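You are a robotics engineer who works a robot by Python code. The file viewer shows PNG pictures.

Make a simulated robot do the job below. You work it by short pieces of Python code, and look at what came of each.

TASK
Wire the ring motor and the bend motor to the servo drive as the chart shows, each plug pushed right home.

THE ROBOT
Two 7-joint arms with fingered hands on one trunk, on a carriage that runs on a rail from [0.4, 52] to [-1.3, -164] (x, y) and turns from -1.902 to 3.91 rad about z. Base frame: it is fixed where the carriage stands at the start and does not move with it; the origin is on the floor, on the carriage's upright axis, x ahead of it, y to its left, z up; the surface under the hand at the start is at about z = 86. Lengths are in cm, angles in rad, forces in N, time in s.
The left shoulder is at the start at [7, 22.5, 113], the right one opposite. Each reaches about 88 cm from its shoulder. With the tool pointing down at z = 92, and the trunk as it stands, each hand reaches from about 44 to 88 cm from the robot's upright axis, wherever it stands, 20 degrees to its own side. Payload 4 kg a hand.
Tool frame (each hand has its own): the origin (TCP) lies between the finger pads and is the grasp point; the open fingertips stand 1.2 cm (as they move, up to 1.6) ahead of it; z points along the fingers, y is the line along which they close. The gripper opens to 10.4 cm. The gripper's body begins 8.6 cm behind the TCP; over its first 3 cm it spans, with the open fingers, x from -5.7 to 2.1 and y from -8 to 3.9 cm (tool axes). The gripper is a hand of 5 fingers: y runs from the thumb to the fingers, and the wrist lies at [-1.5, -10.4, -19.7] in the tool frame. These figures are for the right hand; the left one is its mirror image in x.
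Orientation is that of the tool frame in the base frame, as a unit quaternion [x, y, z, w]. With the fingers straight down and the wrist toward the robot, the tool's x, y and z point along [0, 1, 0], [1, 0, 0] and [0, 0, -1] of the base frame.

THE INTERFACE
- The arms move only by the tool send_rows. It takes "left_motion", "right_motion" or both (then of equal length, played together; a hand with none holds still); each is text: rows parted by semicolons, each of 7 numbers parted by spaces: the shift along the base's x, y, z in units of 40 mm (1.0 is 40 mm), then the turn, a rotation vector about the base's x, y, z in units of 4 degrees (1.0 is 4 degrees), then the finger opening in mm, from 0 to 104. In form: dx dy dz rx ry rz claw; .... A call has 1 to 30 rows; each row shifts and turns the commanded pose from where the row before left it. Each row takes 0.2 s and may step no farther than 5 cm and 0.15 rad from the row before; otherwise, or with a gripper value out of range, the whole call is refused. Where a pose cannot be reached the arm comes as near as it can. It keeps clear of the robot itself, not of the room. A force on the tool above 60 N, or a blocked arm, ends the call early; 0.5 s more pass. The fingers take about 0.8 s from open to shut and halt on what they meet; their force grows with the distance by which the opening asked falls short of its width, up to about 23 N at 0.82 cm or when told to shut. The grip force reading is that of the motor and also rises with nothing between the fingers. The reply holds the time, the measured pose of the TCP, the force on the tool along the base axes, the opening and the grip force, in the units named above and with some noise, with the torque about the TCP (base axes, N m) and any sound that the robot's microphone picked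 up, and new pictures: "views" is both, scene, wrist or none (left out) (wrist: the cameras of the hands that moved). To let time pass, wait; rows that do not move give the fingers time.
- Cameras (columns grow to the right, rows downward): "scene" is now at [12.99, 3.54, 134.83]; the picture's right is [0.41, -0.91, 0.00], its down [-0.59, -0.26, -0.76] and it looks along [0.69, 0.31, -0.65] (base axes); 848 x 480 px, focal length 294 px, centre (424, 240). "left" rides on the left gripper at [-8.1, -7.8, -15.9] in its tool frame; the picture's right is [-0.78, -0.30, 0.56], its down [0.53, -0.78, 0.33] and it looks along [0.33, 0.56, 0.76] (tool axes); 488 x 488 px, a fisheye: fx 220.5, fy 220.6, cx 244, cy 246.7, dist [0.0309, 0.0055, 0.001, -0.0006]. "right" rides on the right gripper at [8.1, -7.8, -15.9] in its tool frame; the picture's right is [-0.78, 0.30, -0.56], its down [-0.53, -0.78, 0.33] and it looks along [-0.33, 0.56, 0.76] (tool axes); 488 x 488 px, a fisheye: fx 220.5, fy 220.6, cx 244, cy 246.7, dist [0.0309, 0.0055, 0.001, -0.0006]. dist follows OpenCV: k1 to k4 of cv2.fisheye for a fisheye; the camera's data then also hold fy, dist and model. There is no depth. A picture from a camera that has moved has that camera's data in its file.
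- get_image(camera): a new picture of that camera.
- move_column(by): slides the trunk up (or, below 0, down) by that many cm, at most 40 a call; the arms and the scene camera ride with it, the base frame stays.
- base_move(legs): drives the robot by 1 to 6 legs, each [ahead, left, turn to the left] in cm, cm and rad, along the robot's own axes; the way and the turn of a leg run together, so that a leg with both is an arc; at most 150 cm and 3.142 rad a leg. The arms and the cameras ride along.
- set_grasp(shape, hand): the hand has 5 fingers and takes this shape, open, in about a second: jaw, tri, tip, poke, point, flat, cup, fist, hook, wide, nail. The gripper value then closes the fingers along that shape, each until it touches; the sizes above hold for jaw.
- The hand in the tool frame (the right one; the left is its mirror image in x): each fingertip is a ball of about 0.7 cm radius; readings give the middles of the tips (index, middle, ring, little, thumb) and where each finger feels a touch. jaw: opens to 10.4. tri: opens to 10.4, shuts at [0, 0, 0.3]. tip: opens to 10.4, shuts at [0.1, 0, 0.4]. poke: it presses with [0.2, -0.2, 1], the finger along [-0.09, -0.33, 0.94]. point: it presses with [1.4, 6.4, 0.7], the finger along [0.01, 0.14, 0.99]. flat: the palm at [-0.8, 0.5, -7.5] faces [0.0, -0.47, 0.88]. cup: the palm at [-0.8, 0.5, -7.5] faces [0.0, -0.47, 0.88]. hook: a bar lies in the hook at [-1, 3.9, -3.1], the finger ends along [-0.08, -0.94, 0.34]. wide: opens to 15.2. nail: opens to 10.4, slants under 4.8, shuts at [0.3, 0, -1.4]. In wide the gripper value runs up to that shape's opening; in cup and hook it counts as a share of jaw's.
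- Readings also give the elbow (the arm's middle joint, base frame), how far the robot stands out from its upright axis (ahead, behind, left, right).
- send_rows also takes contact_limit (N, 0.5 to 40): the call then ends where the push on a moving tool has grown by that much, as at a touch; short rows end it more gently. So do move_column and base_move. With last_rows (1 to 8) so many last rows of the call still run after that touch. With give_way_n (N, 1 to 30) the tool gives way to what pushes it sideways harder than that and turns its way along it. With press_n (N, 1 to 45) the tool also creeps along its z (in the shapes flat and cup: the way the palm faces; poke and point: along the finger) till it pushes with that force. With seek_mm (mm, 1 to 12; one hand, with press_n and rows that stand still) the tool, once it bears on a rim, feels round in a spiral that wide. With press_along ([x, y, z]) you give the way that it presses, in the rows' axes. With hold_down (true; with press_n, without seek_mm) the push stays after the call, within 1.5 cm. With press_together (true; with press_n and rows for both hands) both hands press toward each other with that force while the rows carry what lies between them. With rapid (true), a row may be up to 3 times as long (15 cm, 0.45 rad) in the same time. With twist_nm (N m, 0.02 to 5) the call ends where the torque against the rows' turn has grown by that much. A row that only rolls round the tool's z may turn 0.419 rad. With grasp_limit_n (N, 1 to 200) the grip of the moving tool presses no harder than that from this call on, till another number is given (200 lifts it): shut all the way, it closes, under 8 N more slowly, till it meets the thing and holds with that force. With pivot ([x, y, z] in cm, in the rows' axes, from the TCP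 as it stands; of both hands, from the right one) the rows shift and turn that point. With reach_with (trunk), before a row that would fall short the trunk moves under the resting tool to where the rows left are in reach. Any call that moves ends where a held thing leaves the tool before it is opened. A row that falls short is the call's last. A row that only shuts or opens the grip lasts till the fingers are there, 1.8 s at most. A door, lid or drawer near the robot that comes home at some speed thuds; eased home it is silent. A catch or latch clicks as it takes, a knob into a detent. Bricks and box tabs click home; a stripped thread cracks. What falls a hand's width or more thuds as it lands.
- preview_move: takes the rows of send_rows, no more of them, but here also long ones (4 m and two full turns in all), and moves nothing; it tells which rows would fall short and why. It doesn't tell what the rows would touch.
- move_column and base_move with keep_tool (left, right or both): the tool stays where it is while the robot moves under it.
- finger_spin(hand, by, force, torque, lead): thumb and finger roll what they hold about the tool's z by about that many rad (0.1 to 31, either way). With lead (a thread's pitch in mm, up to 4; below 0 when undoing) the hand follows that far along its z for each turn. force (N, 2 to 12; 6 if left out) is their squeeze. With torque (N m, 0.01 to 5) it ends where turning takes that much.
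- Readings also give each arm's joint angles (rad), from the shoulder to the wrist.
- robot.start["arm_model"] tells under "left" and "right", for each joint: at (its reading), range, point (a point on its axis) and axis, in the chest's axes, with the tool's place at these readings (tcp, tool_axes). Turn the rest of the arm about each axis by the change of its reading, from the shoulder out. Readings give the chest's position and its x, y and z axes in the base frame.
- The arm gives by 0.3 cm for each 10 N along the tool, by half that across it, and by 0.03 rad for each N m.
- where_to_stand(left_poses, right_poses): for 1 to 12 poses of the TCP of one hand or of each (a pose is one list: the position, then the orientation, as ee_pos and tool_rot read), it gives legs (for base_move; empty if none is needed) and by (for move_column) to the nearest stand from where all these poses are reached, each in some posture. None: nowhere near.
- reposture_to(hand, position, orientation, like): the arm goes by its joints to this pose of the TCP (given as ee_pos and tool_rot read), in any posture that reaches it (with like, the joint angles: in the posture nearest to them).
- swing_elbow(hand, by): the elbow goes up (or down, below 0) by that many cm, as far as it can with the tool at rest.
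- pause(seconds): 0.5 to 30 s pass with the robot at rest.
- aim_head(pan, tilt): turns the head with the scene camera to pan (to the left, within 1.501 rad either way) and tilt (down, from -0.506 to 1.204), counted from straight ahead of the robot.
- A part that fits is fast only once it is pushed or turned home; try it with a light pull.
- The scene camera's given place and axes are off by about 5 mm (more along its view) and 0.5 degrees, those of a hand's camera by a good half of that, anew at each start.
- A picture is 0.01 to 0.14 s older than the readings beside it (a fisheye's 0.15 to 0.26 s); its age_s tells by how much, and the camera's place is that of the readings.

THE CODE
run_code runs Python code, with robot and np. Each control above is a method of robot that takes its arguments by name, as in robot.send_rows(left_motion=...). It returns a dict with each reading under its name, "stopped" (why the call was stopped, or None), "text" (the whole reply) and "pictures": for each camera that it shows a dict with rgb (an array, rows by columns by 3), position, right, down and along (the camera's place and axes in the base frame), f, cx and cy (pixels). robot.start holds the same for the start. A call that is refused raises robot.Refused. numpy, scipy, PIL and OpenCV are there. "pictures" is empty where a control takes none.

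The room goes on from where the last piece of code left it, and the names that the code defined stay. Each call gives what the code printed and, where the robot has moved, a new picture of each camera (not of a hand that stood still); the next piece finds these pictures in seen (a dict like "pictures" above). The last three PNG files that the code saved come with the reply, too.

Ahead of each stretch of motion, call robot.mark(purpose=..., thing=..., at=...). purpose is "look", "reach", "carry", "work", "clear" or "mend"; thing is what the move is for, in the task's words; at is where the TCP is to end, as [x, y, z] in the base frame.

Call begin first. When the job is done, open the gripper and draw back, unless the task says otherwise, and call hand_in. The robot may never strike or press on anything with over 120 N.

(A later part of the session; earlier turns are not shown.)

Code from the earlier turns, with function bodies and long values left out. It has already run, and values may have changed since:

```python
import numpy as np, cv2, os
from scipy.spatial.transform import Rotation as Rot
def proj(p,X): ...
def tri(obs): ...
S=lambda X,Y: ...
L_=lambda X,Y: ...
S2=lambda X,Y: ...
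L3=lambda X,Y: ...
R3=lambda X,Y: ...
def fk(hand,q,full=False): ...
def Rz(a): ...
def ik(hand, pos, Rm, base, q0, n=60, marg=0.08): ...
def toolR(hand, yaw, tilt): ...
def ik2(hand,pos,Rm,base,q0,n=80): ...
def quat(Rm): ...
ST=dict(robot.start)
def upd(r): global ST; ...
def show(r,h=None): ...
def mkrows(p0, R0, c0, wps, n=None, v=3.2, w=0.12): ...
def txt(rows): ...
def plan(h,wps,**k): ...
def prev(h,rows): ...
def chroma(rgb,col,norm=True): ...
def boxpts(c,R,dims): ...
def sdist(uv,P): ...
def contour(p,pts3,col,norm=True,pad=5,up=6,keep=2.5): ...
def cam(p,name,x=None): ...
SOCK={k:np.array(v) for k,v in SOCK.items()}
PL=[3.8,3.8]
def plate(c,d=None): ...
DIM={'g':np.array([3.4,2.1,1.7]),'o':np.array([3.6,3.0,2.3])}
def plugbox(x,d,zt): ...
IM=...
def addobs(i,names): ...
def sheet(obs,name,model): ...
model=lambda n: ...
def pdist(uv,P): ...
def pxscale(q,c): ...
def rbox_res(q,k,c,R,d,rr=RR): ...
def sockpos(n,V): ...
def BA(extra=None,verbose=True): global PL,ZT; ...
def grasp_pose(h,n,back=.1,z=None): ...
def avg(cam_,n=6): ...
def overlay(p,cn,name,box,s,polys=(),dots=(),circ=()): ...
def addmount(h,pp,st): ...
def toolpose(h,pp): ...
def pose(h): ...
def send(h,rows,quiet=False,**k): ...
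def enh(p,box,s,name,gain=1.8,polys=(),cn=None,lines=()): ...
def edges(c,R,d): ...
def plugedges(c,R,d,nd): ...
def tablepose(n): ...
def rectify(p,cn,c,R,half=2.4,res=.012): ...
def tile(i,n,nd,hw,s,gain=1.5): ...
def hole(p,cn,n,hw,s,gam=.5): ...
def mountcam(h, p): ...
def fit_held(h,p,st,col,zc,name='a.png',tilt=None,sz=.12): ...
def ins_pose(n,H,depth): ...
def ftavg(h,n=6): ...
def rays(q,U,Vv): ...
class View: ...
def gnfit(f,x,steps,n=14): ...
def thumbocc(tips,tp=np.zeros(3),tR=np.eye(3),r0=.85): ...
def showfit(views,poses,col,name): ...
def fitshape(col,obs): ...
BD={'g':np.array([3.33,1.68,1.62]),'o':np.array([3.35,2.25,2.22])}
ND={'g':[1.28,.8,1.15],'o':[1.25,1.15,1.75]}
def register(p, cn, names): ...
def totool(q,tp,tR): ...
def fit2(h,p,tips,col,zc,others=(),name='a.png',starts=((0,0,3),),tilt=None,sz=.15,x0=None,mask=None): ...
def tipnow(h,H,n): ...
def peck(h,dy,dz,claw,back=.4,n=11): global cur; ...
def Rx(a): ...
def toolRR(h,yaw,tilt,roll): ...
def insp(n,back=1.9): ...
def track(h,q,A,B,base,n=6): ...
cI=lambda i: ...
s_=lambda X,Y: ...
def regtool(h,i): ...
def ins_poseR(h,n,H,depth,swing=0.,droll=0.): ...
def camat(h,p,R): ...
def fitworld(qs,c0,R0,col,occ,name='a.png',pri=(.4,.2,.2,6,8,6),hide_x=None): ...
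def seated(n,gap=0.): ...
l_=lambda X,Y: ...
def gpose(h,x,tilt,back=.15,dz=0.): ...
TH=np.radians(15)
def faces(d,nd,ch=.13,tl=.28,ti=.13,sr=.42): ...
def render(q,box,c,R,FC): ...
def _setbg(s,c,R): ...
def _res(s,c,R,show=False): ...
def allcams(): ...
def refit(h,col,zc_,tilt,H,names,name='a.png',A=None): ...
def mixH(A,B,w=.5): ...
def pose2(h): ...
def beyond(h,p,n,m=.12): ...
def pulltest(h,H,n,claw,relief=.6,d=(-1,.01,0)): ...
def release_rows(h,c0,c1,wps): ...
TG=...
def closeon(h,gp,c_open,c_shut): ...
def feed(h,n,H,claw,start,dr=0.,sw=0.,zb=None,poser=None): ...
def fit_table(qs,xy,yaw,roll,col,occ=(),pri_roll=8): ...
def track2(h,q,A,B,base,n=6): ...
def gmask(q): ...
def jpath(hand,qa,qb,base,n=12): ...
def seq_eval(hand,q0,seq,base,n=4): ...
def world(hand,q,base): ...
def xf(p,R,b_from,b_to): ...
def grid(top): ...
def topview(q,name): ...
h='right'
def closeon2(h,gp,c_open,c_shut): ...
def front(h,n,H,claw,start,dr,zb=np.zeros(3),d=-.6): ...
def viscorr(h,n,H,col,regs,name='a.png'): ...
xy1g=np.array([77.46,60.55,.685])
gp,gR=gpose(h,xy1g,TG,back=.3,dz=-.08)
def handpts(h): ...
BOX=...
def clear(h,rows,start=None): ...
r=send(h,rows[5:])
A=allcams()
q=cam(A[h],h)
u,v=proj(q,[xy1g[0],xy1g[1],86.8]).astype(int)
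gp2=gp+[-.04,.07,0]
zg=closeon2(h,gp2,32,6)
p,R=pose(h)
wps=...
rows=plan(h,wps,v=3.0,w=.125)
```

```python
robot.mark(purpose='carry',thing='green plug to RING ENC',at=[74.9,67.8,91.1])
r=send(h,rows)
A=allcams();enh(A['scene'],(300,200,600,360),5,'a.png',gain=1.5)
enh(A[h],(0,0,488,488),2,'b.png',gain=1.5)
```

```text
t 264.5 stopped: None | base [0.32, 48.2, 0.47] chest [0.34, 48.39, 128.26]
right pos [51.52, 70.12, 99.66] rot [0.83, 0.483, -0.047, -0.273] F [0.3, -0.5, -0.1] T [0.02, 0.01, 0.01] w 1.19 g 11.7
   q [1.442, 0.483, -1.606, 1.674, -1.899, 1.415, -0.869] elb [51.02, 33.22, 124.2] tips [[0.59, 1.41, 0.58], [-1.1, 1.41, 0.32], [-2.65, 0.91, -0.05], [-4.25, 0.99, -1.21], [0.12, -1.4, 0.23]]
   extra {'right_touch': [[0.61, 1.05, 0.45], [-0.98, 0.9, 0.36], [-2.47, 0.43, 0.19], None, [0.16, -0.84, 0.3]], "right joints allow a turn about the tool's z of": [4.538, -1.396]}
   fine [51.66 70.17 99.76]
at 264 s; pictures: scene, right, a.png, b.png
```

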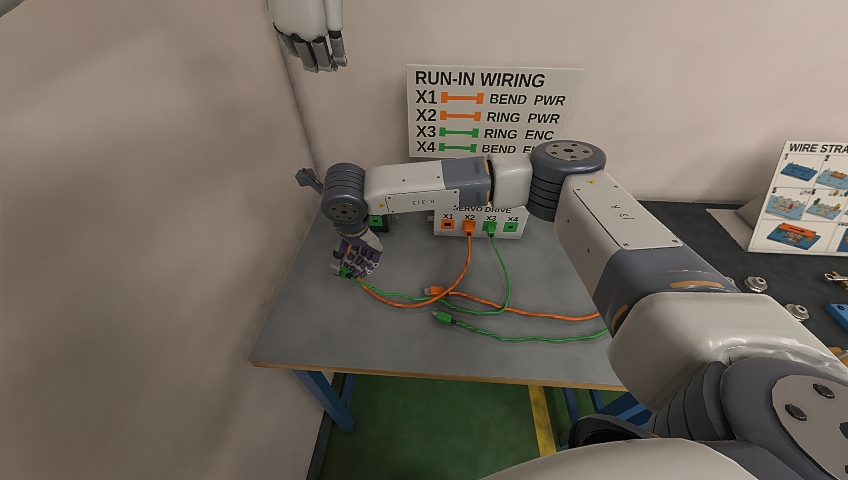

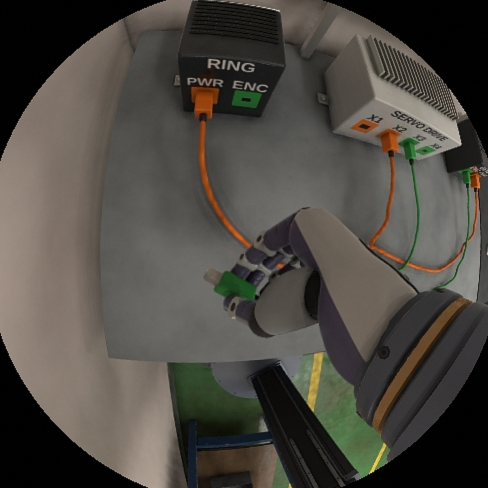

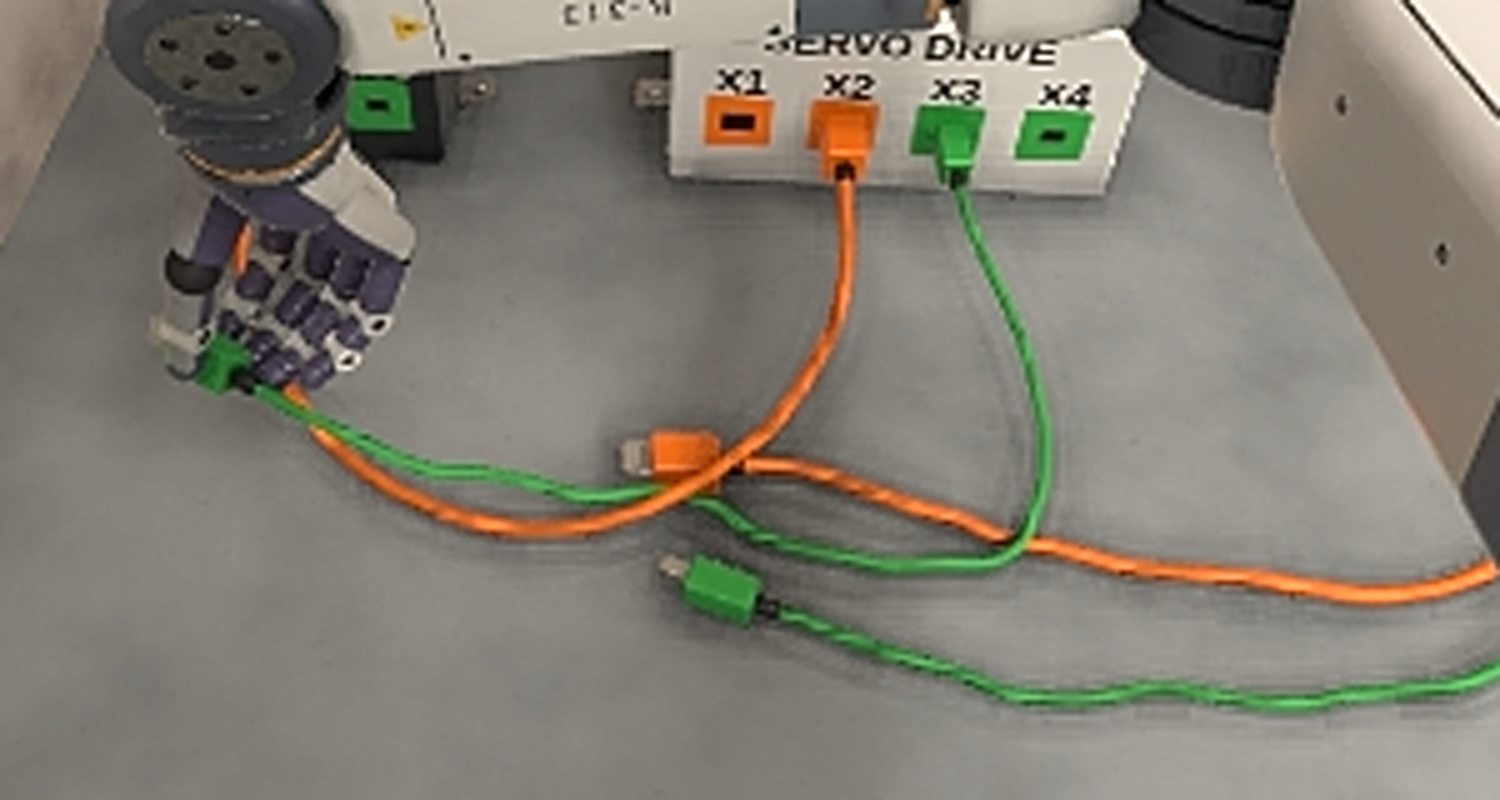

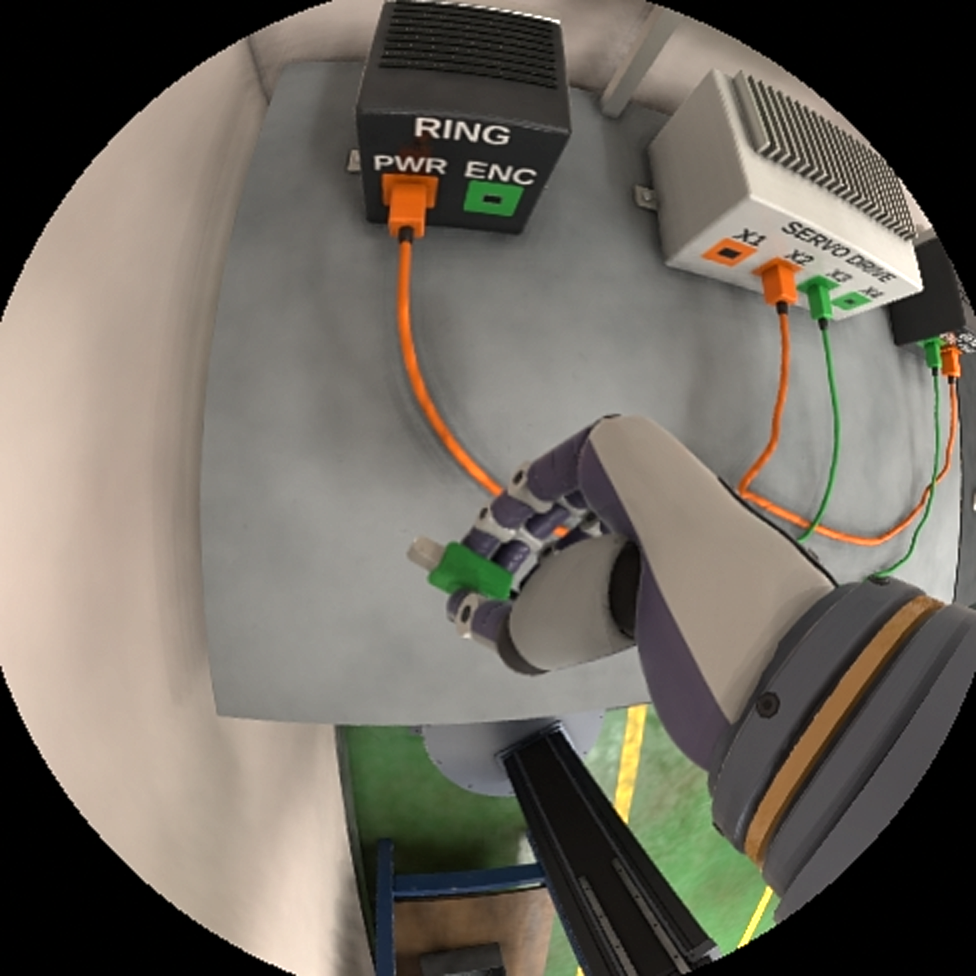

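```python
vp=np.array([69.0,SOCK['RE'][1]-.7,92.2]);vR=toolRR(h,0,TG,np.radians(86))
wps=[(np.array([52.5,76,94.5]),toolRR(h,1.0,TG,np.radians(42)),6),(np.array([58.5,73.5,93.6]),toolRR(h,.55,TG,np.radians(62)),6),(np.array([64.5,69,93.]),toolRR(h,.15,TG,np.radians(80)),6),(vp,vR,6)]
rows=plan(h,wps,v=2.8,w=.125);prev(h,rows);clear(h,rows)
r=send(h,rows)
A=allcams();topview(cam(A['scene'],'scene'),'b.png')
IM['r21']=('right',A['right']);IM['s21']=('scene',A['scene']);IM['l21']=('left',A['left'])
enh(A[h],(0,0,488,488),2,'a.png',gain=1.5)
```

```text
16 rows: every row is in reach
right fingertips at the last pose, as now bent (base frame): [[69.7, 67.9, 90.8], [68.0, 68.1, 90.8], [66.4, 68.1, 91.3], [64.7, 67.2, 91.3], [69.2, 68.0, 93.6]]
[(np.float64(17.9), 2), (np.float64(17.6), 2), (np.float64(17.3), 6), (np.float64(16.7), 6), (np.float64(16.2), 6), (np.float64(15.4), 6), (np.float64(14.5), 6), (np.float64(13.0), 8), (np.float64(11.3), 8), (np.float64(10.3), 8), (np.float64(10.1), 8), (np.float64(9.5), 8), (np.float64(7.0), 8), (np.float64(4.9), 8), (np.float64(3.2), 8), (np.float64(2.3), 8)]
t 268.1 stopped: None | base [0.33, 48.2, 0.47] chest [0.34, 48.4, 128.26]
right pos [68.88, 67.7, 92.23] rot [0.726, -0.074, 0.076, -0.679] F [-0.2, -0.1, -1.1] T [-0.02, -0.01, -0.01] w 1.02 g 8.5
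   q [0.901, 0.675, -1.196, 1.271, -1.567, 0.576, -0.641] elb [45.54, 23.76, 111.64] tips [[0.56, 1.28, 0.48], [-1.1, 1.41, 0.32], [-2.87, 0.74, -0.01], [-4.28, 0.79, -1.25], [0.1, -1.55, 0.29]]
   extra {'right_touch': [[0.6, 0.84, 0.41], [-1.13, 0.82, 0.36], [-2.51, 0.4, 0.1], None, [0.08, -0.9, 0.31]], "right joints allow a turn about the tool's z of": [1.222, -0.698]}
   fine [68.89 67.68 92.18]
at 268 s; pictures: scene, right, b.png, a.png
```

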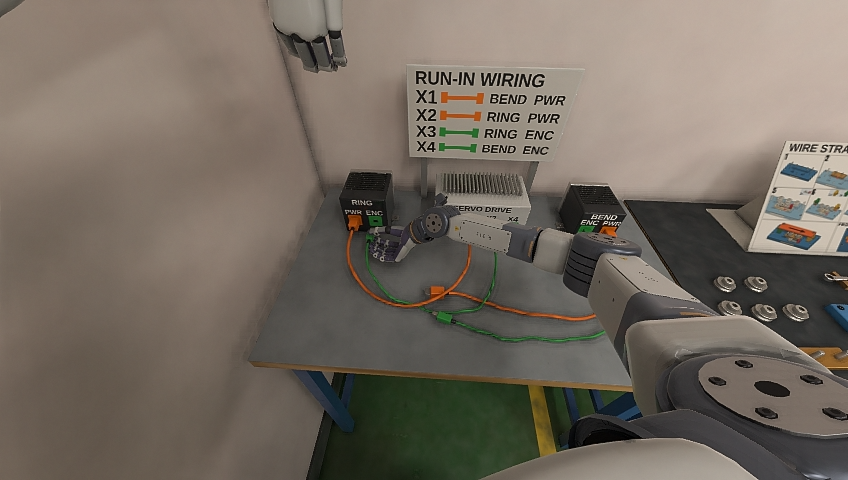

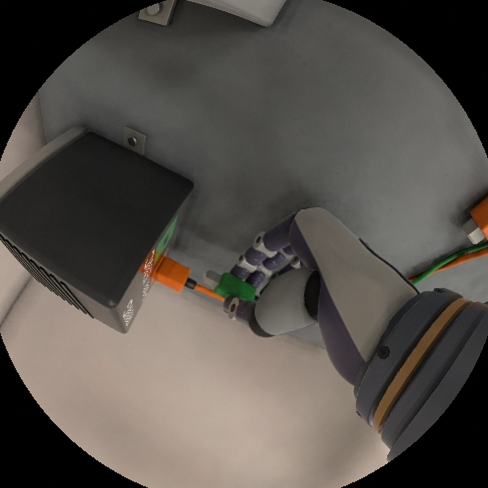

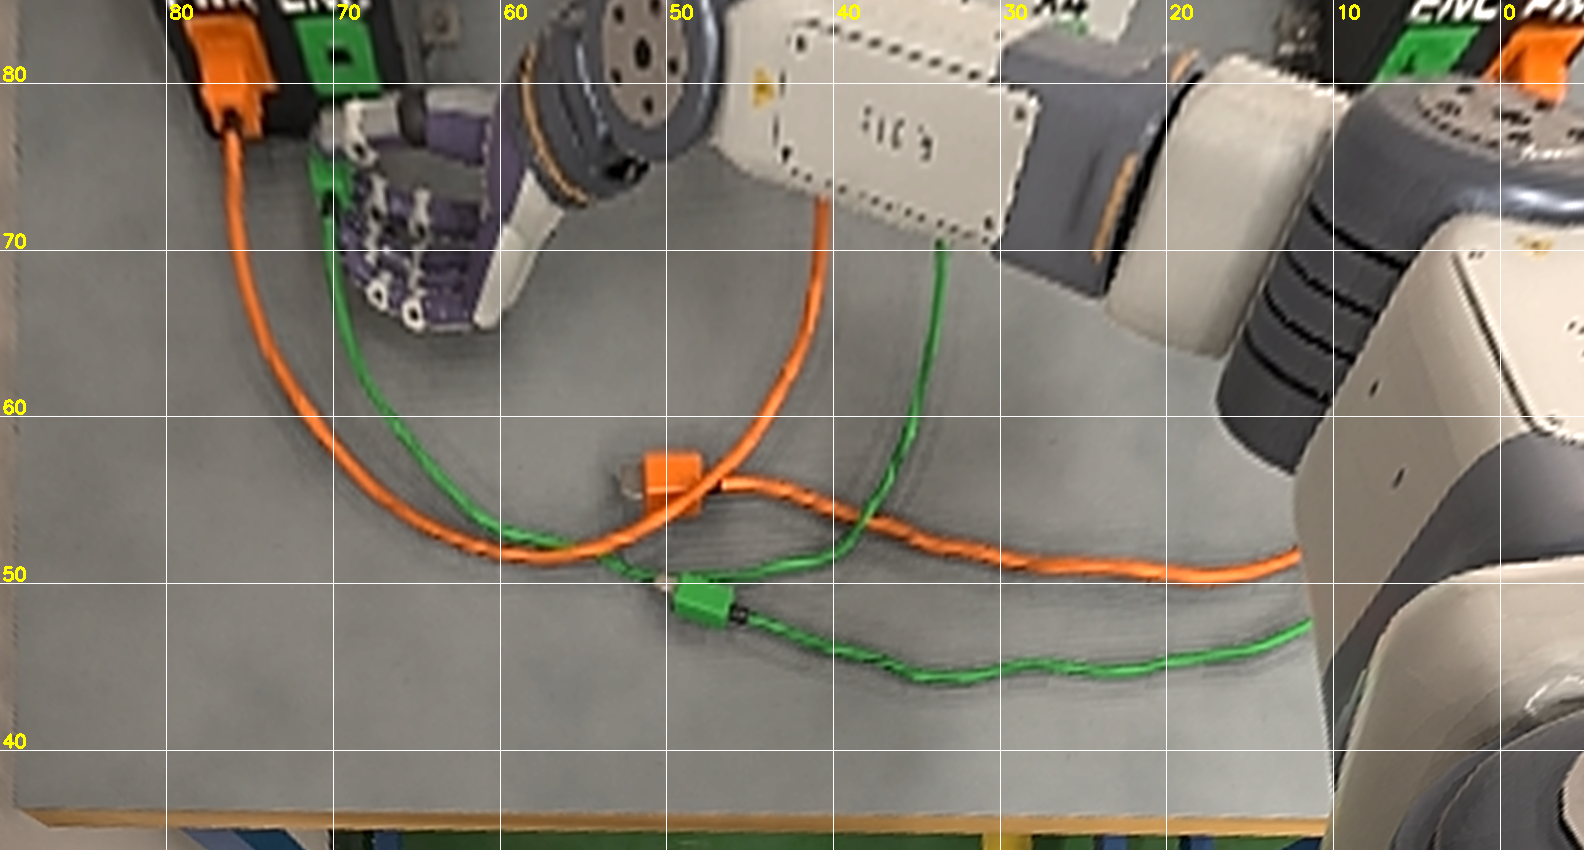

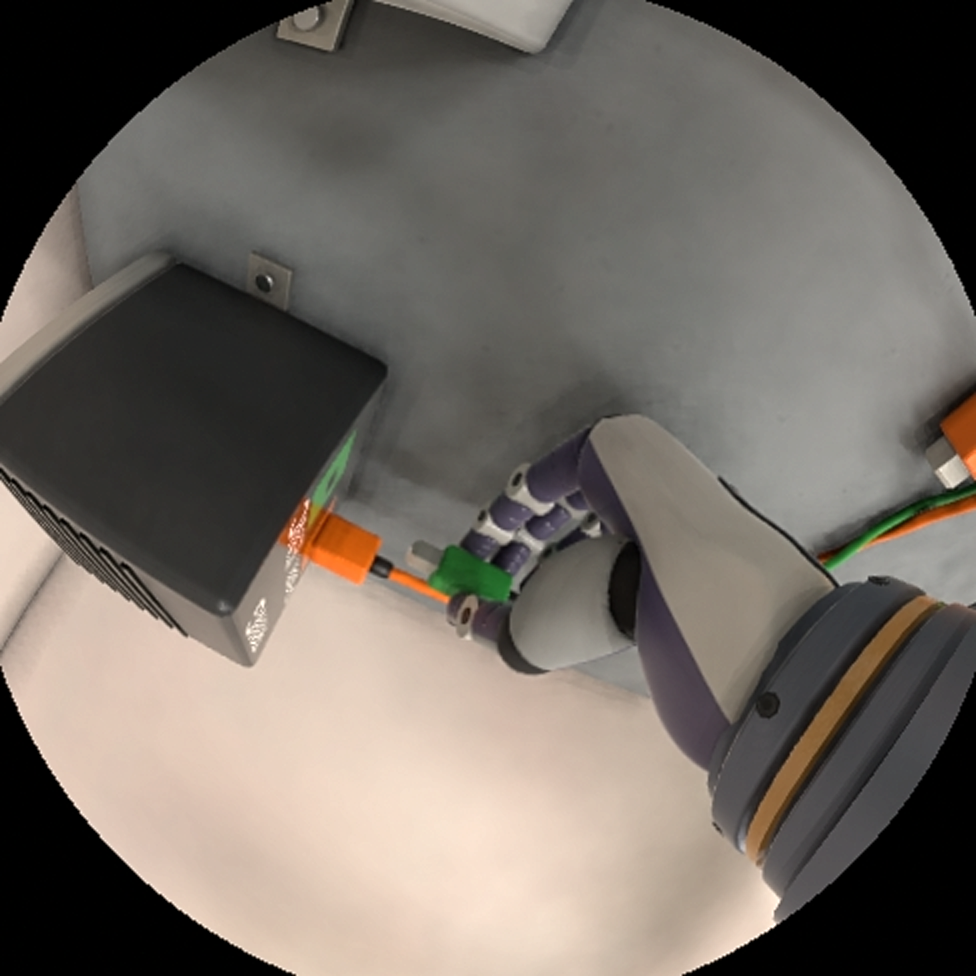

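```python
r=send(h,[[0,0,0,0,0,0,1]]*3)
A=allcams();IM['r21']=('right',A['right']);IM['s21']=('scene',A['scene']);IM['l21']=('left',A['left'])
addobs('l21','RE');BA(verbose=False)
qr=cam(A[h],h);k=contour(qr,plate(SOCK['RE']),'g',norm=False,pad=3);print(None if k is None else len(k))
H=fit2(h,A[h],ST['right_fingertips'],'g',zg-85.93-.81,others=[register(A['scene'],'scene',['X4'])[0] if 0 else cam(A['scene'],'scene'),cI('l21')],name='a.png',starts=((0,0,3),(3,0,-3)),tilt=TG)
print(tipnow(h,H,'RE'))
t=enh(A[h],(120,190,220,310),8,'b.png',gain=1.8,cn=h,lines=[(a_,b_) for a_,b_ in zip(plate(SOCK['RE']),np.roll(plate(SOCK['RE']),1,0))]+list(plugedges(*seated('RP'),DIM['o']-.06,ND['o']))[:12])
```

```text
t 268.9 stopped: None | base [0.33, 48.2, 0.47] chest [0.33, 48.39, 128.26]
right pos [69.05, 67.61, 92.27] rot [0.727, -0.073, 0.075, -0.679] F [0.3, 0.1, -0.3] T [0.01, -0.05, 0.06] w 0.86 g 16.4
   q [0.902, 0.674, -1.196, 1.267, -1.566, 0.578, -0.642] elb [45.47, 23.59, 111.75] tips [[0.47, 1.44, 0.56], [-1.13, 1.37, 0.37], [-2.73, 0.81, -0.01], [-4.28, 0.79, -1.25], [0.05, -1.36, 0.28]]
   extra {'left_mean force': [0.11, -0.29, 0.16], 'right_mean force': [0.03, -0.13, -0.33], 'right_touch': [[0.63, 0.9, 0.49], [-1.13, 0.87, 0.36], [-2.48, 0.34, 0.08], None, [0.13, -0.88, 0.33]], "right joints allow a turn about the tool's z of": [1.222, -0.698]}
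   fine [68.99 67.59 92.17]
it 2 cost 1608.7236451488143 9746
None
x [ 0.12  0.05  0.05  6.65 -0.52 -2.24] +- [0.02 0.02 0.04 0.87 0.96 0.66] cost 121.6 centre [ 0.32  0.02 -0.73] tip [ 3.27 -0.09 -0.71]
x [ 0.13  0.05  0.06  6.62 -0.67 -2.18] +- [0.02 0.02 0.04 0.87 0.94 0.66] cost 120.1 centre [ 0.33  0.03 -0.73] tip [ 3.27 -0.09 -0.7 ]
(array([-4.42, -0.09,  1.18]), array([92.69,  2.29, -0.71]))
at 269 s; pictures: scene, a.png, b.png
```

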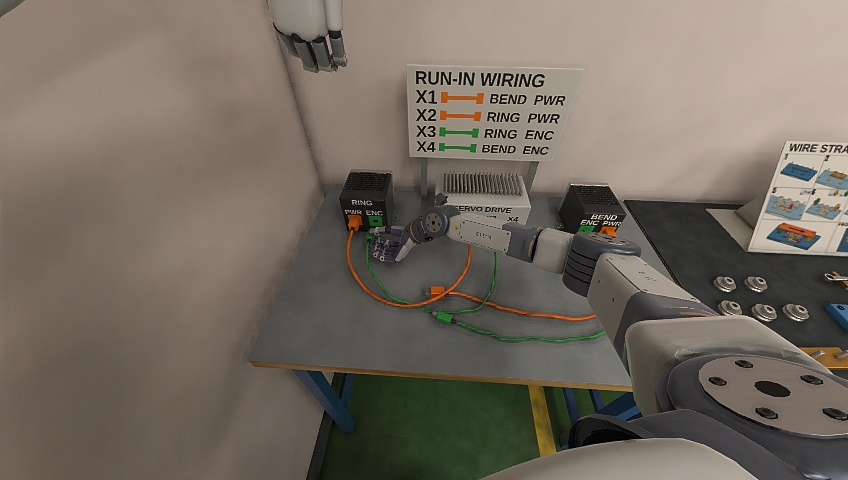

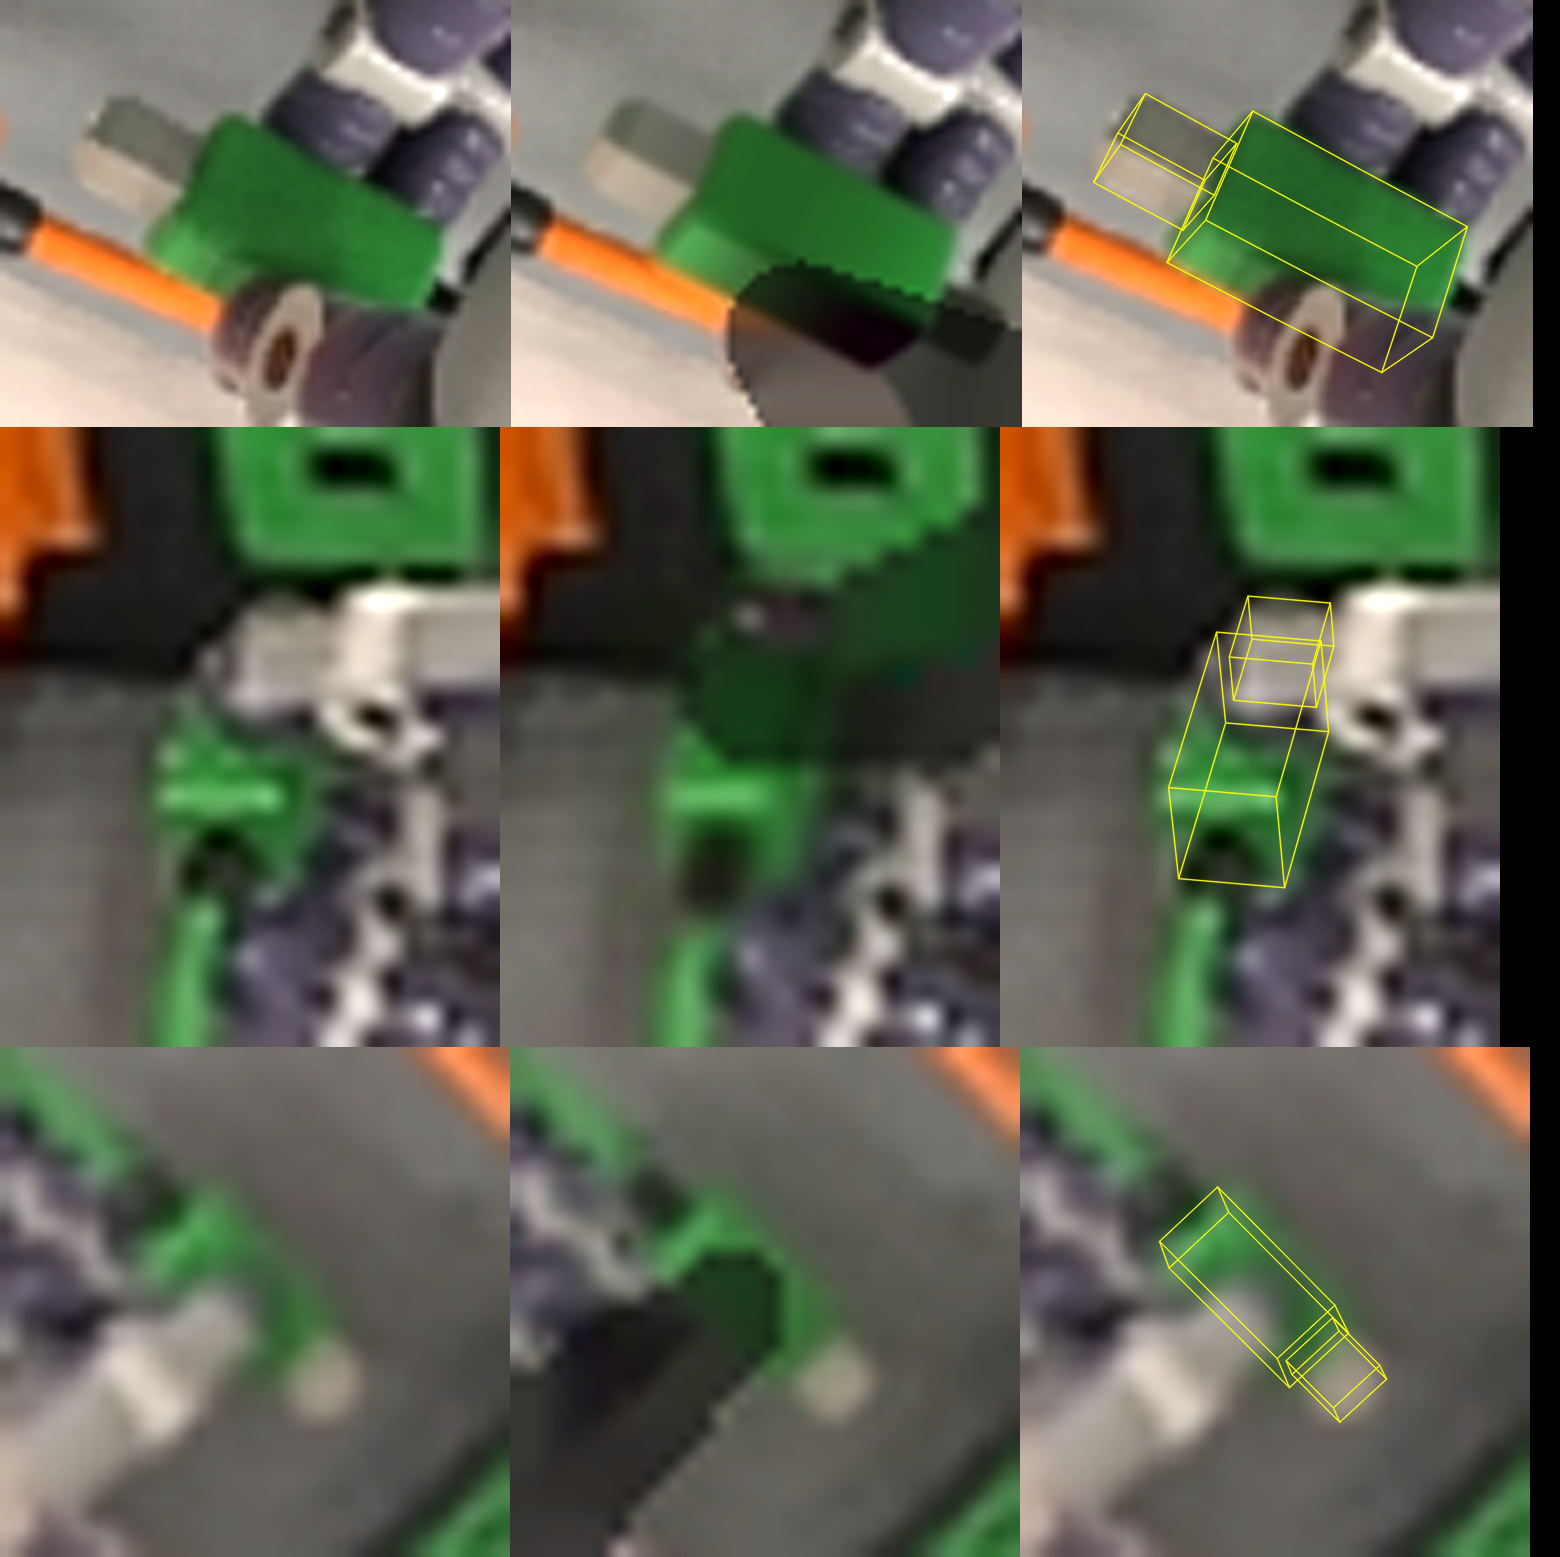

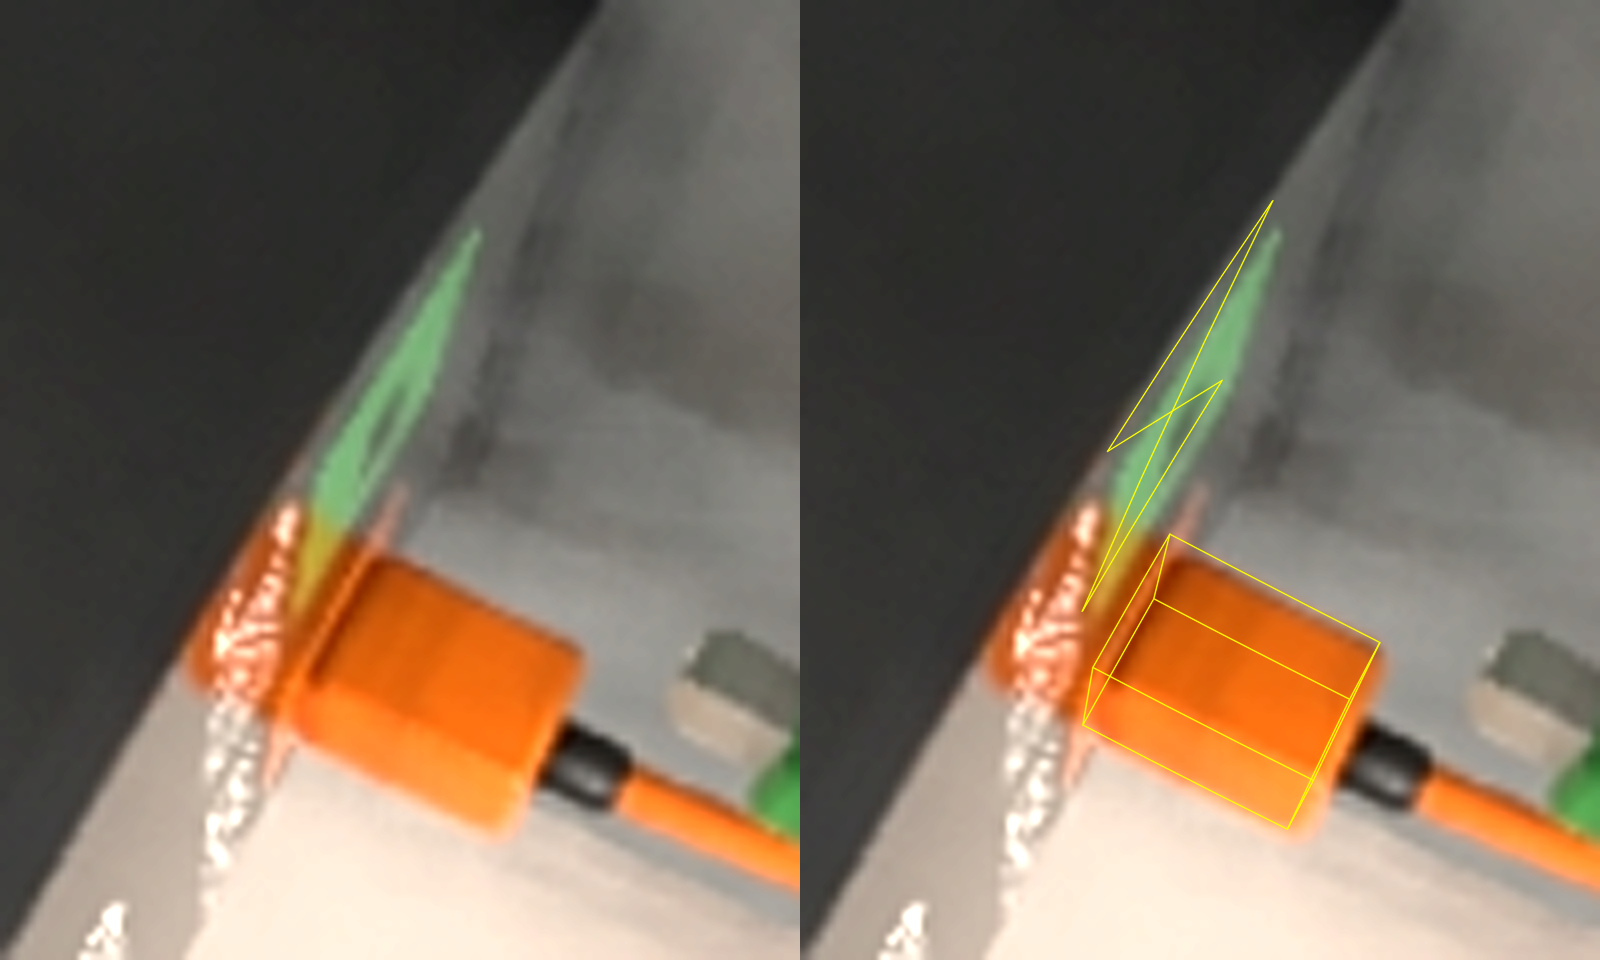

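```python
w2,h2=PL[0]/2,PL[1]/2
pts=[(SOCK['RE']+[0,-w2,-h2],(179.9,218.3)),(SOCK['RE']+[0,-w2,h2],(159.5,250.6)),(SOCK['RE']+[0,w2,h2],(157.0,267.4)),(SOCK['RE'],(168.4,244.1)),(SOCK['RP']+[0,-w2,-h2],(170.7,249.9)),(SOCK['RP']+[0,w2,h2],(153.2,289.0))]
from scipy.optimize import least_squares
def regpts(h,pic,pts,sd=.07,spx=.7):
    d0=(np.array(ST[h+'_ee_pos'])-toolpose(h,pic)[0])/2
    def f(d):
        p2=dict(pic);p2['position']=pic['position']+d;q=cam(p2,h)
        return np.r_[((proj(q,[a for a,_ in pts])-np.array([b for _,b in pts]))/spx).ravel(),(d-d0)/sd]
    s=least_squares(f,np.zeros(3));print('shift',s.x,'res px',(s.fun[:-3]*spx).round(1))
    p2=dict(pic);p2['position']=pic['position']+s.x;return p2
pr2=regpts(h,A[h],pts)
# scene camera: registered on the uncovered part through the earlier picture from the same place
print(cam(A['scene'],'scene')['position'],cI('s20')['position'],cI('s18')['position'])
qs_=dict(cI('s18'));qs_['rgb']=A['scene']['rgb']
a_=cv2.cvtColor(IM['s18'][1]['rgb'][170:215,335:400],cv2.COLOR_RGB2GRAY).astype(np.float32);b_=cv2.cvtColor(A['scene']['rgb'][170:215,335:400],cv2.COLOR_RGB2GRAY).astype(np.float32)
W=np.eye(2,3,dtype=np.float32);cc,W=cv2.findTransformECC(a_,b_,W,cv2.MOTION_TRANSLATION,(3,100,1e-6));print(cc,W[:,2])
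qs_['cx']+=W[0,2];qs_['cy']+=W[1,2]
H=fit2(h,pr2,ST['right_fingertips'],'g',zg-85.93-.81,others=[qs_,cI('l21')],name=None,starts=((0,0,3),(3,0,-3)),tilt=TG)
rt=toolpose(h,pr2);print(rt[0],rt[0]+rt[1]@H[2]-SOCK['RE'])
pe,Re=ins_poseR(h,'RE',H,1.3,0,np.radians(1.));print(pe,camat(h,pe,Re),Rot.from_matrix(Re@toolR(h,0,TG).T).as_euler('xyz',degrees=True))
```

```text
shift [ 0.19 -0.12 -0.07] res px [ 0.4 -1.   0.4 -1.7 -0.5  1.  -0.7 -0.5 -0.1  0.2 -0.1  0.3]
[ 13.45  50.96 148.52] [ 13.45  50.97 148.51] [ 13.44  50.98 148.59]
0.9900770240042139 [ 0.03 -0.18]
x [ 0.1  -0.01 -0.09  7.06 -0.96 -2.01] +- [0.02 0.02 0.04 0.91 0.98 0.69] cost 121.2 centre [ 0.3  -0.03 -0.87] tip [ 3.24 -0.14 -0.83]
x [ 0.1  -0.   -0.08  7.17 -1.31 -1.84] +- [0.02 0.02 0.04 0.95 0.96 0.69] cost 120.8 centre [ 0.3  -0.03 -0.86] tip [ 3.25 -0.13 -0.8 ]
[69.17 67.47 92.1 ] [-4.26 -0.12  1.06]
[74.74 67.52 90.96] [ 79.36  51.31 100.71] [83.81 -1.78  1.07]
at 269 s; pictures: none, as the robot has not moved
```

```python
front(h,'RE',H,1,rt,1.,zb=np.array([0,-.06,0]))
def sceneq(A,ref='s18',box=(170,215,335,400)):
    q=dict(cI(ref));q['rgb']=A['scene']['rgb'];y0,y1,x0,x1=box
    g=lambda im:cv2.cvtColor(im[y0:y1,x0:x1],cv2.COLOR_RGB2GRAY).astype(np.float32)
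    W=np.eye(2,3,dtype=np.float32);cc,W=cv2.findTransformECC(g(IM[ref][1]['rgb']),g(q['rgb']),W,cv2.MOTION_TRANSLATION,(3,100,1e-6));print('scene shift',round(cc,3),W[:,2])
    q['cx']+=W[0,2];q['cy']+=W[1,2];return q
A=allcams();qs=[sceneq(A,box=(168,207,335,385)),cam(A['left'],'left')]
tp,tR=pose2(h);tips=np.array(ST[h+'_fingertips'])
c_,R_=fitworld(qs,tp+tR@H[0],tR@H[1],'g',thumbocc(tips,tp,tR),'a.png',pri=(.08,.15,.1,.7,.7,.7))
e=c_+R_[:,0]*(BD['g'][0]/2+ND['g'][0])-SOCK['RE'];print('tip by pictures',e)
```

```text
F [-1.4, -0.8, 0.0] [-0.02, 0.0, -0.02] None
tip by picture pose [-0.82 -0.12  0.04] by reading [-0.83  0.01  0.27] [91.19  0.06 -0.18]
scene shift 0.993 [ 0.02 -0.16]
x [-0.02 -0.09 -0.01  0.03 -0.02 -0.01] +- [0.06 0.04 0.07 0.69 0.66 0.64]
tip by pictures [-0.84 -0.14  0.15]
at 271 s; pictures: scene, right, a.png
```

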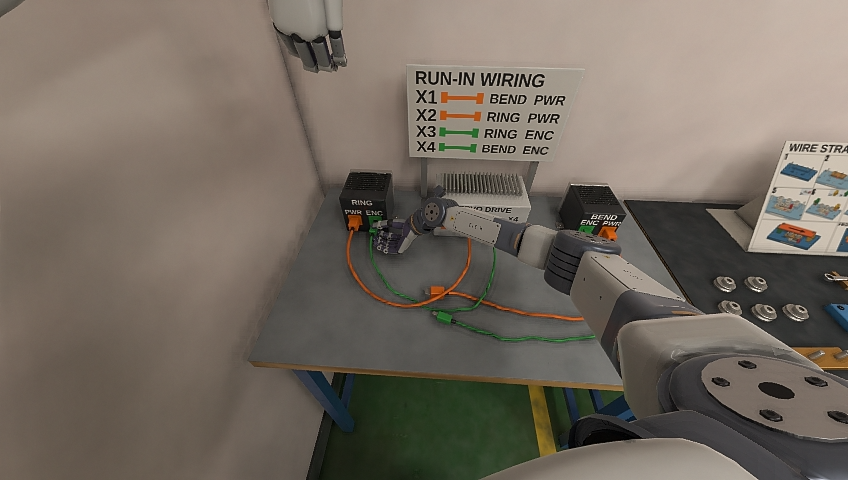

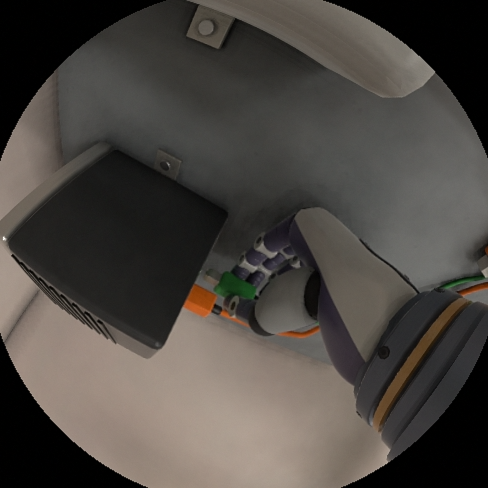

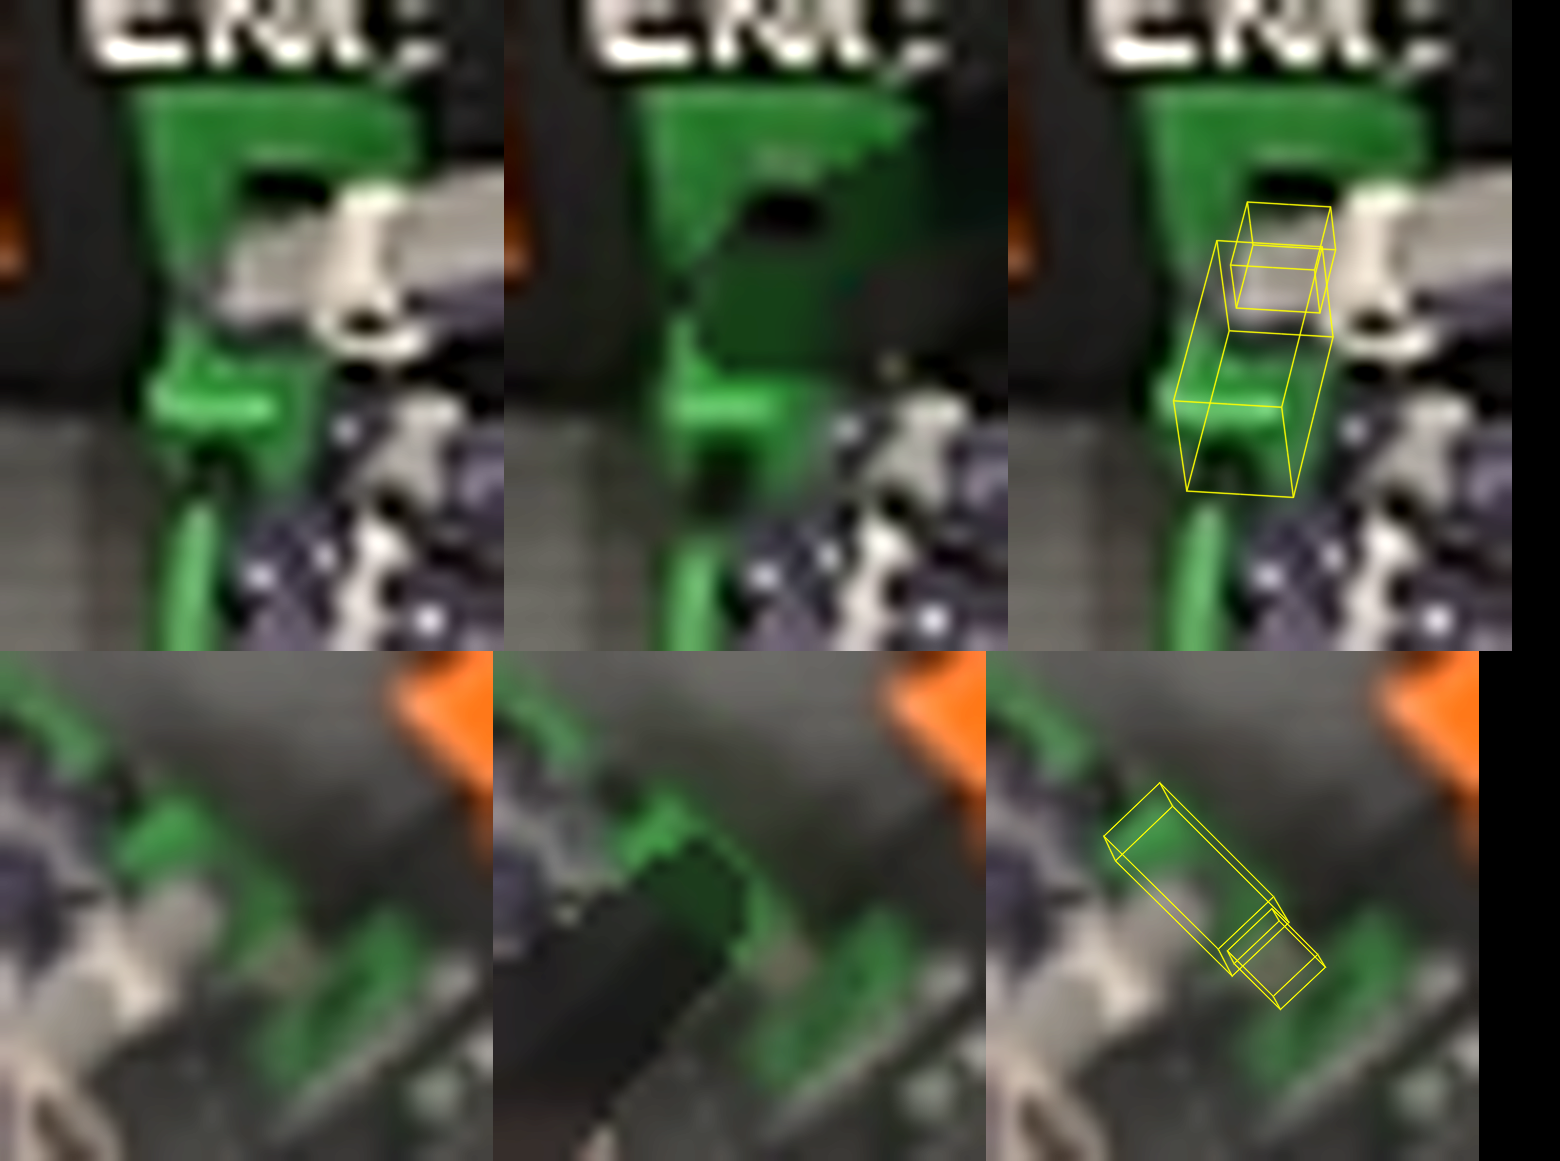

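```python
robot.mark(purpose='work',thing='green plug into RING ENC',at=pe.tolist())
r=send(h,[[.18/4,.03/8,-.06/8,0,0,0,1]]*2+[[.15/4,-.001/4,0,0,0,0,1]]*5,contact_limit=5);t_=tipnow(h,H,'RE');print(t_)
if t_[0][0]>.1 or not r['stopped']:
    r=send(h,[[0,0,0,0,0,0,1]]*5,press_n=12,press_along=[1,-.015,0]);print(tipnow(h,H,'RE'))
```

```text
t 272.5 stopped: None | base [0.33, 48.2, 0.47] chest [0.28, 48.41, 128.25]
right pos [73.6, 67.68, 90.99] rot [0.739, -0.053, 0.081, -0.667] F [-2.8, -0.3, -0.6] T [0.0, 0.0, 0.02] w 0.82 g 23.1
   q [0.939, 0.562, -1.136, 0.997, -1.449, 0.668, -0.909] elb [46.34, 28.0, 111.52] tips [[0.66, 1.27, 0.56], [-1.02, 1.41, 0.41], [-2.78, 0.76, 0.02], [-4.28, 0.79, -1.25], [0.09, -1.29, 0.3]]
   extra {'right_touch': [[0.67, 0.86, 0.5], [-1.09, 0.96, 0.38], [-2.52, 0.41, 0.15], None, [0.16, -0.87, 0.28]], "right joints allow a turn about the tool's z of": [0.698, -0.873]}
   fine [73.45 67.61 90.94]
(array([ 0.01,  0.1 , -0.02]), array([91.07,  0.25, -0.03]))
t 273.9 stopped: None | base [0.32, 48.2, 0.47] chest [0.37, 48.38, 128.21]
right pos [74.02, 67.7, 91.07] rot [0.739, -0.05, 0.079, -0.668] F [-6.7, -0.4, -0.8] T [0.04, -0.04, 0.04] w 0.72 g 23.5
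   q [0.942, 0.548, -1.126, 0.962, -1.431, 0.682, -0.944] elb [46.45, 28.13, 111.47] tips [[0.46, 1.33, 0.48], [-1.05, 1.26, 0.41], [-2.78, 0.76, 0.02], [-4.26, 0.69, -1.2], [0.08, -1.21, 0.3]]
   extra {'left_mean force': [-0.02, 0.09, -0.2], 'right_mean force': [-6.55, -0.39, -0.04], 'right_touch': [[0.58, 0.9, 0.54], [-1.01, 0.94, 0.39], [-2.58, 0.44, 0.16], None, [-0.05, -0.85, 0.23]], "right joints allow a turn about the tool's z of": [0.524, -2.094]}
   fine [73.89 67.55 91.17]
(array([0.44, 0.04, 0.21]), array([91.21,  0.22,  0.07]))
at 274 s; pictures: scene, right
```

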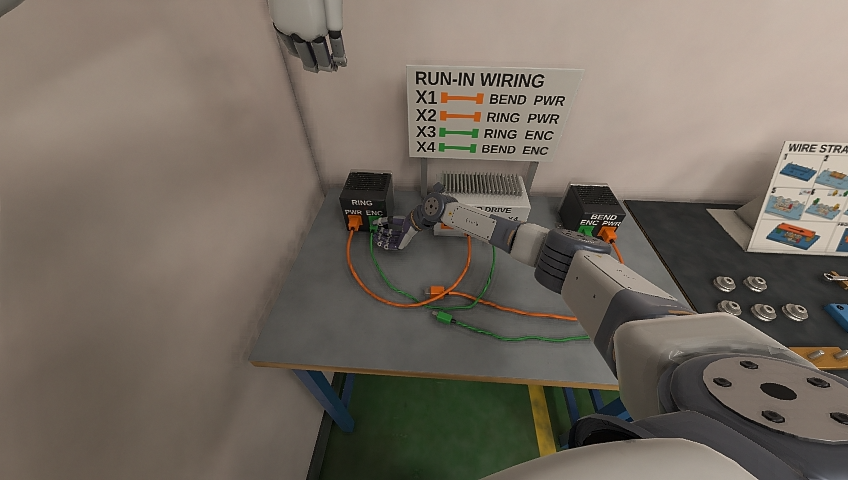

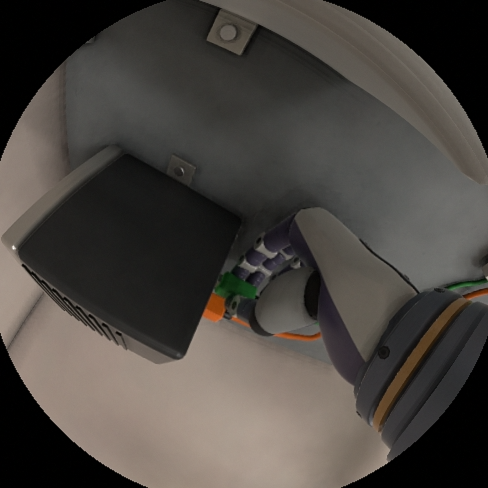

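```python
r=send(h,[[0,0,0,0,0,0,1]]*8,press_n=22,press_along=[1,-.015,0]);t_=tipnow(h,H,'RE');print(t_,r.get('heard'))
if r.get('heard') and 'snap' in r['heard']:
    ok=pulltest(h,H,'RE',1,.7);print('held',ok)
A=allcams();enh(A[h],(170,230,290,350),7,'a.png',gain=2)
```

```text
t 275.9 stopped: None | base [0.32, 48.2, 0.47] chest [0.04, 48.24, 128.34]
right pos [74.85, 67.56, 91.04] rot [0.739, -0.049, 0.075, -0.668] F [-18.5, -3.4, 2.3] T [0.03, 0.06, 0.11] w 0.7 g 23.1
   q [0.956, 0.513, -1.101, 0.876, -1.395, 0.719, -1.021] elb [46.36, 29.35, 111.03] tips [[0.46, 1.33, 0.48], [-1.05, 1.26, 0.41], [-2.78, 0.76, 0.02], [-4.26, 0.69, -1.2], [-0.18, -1.44, 0.2]]
   extra {'left_mean force': [-0.04, 0.1, -0.03], 'right_mean force': [-14.88, -2.57, 0.52], 'right_touch': [[0.53, 0.93, 0.51], [-1.1, 1.0, 0.42], [-2.8, 0.37, 0.13], None, [-0.13, -0.95, 0.29]], "right joints allow a turn about the tool's z of": [0.349, -2.094], 'heard': 'snap'}
   fine [74.85 67.59 91.1 ]
(array([1.4 , 0.11, 0.12]), array([91.14,  0.43,  0.51])) snap
pull F [6.1, 1.1, -0.7] tip [1.06 0.04 0.3 ] None None
held True
at 278 s; pictures: scene, right, a.png
```

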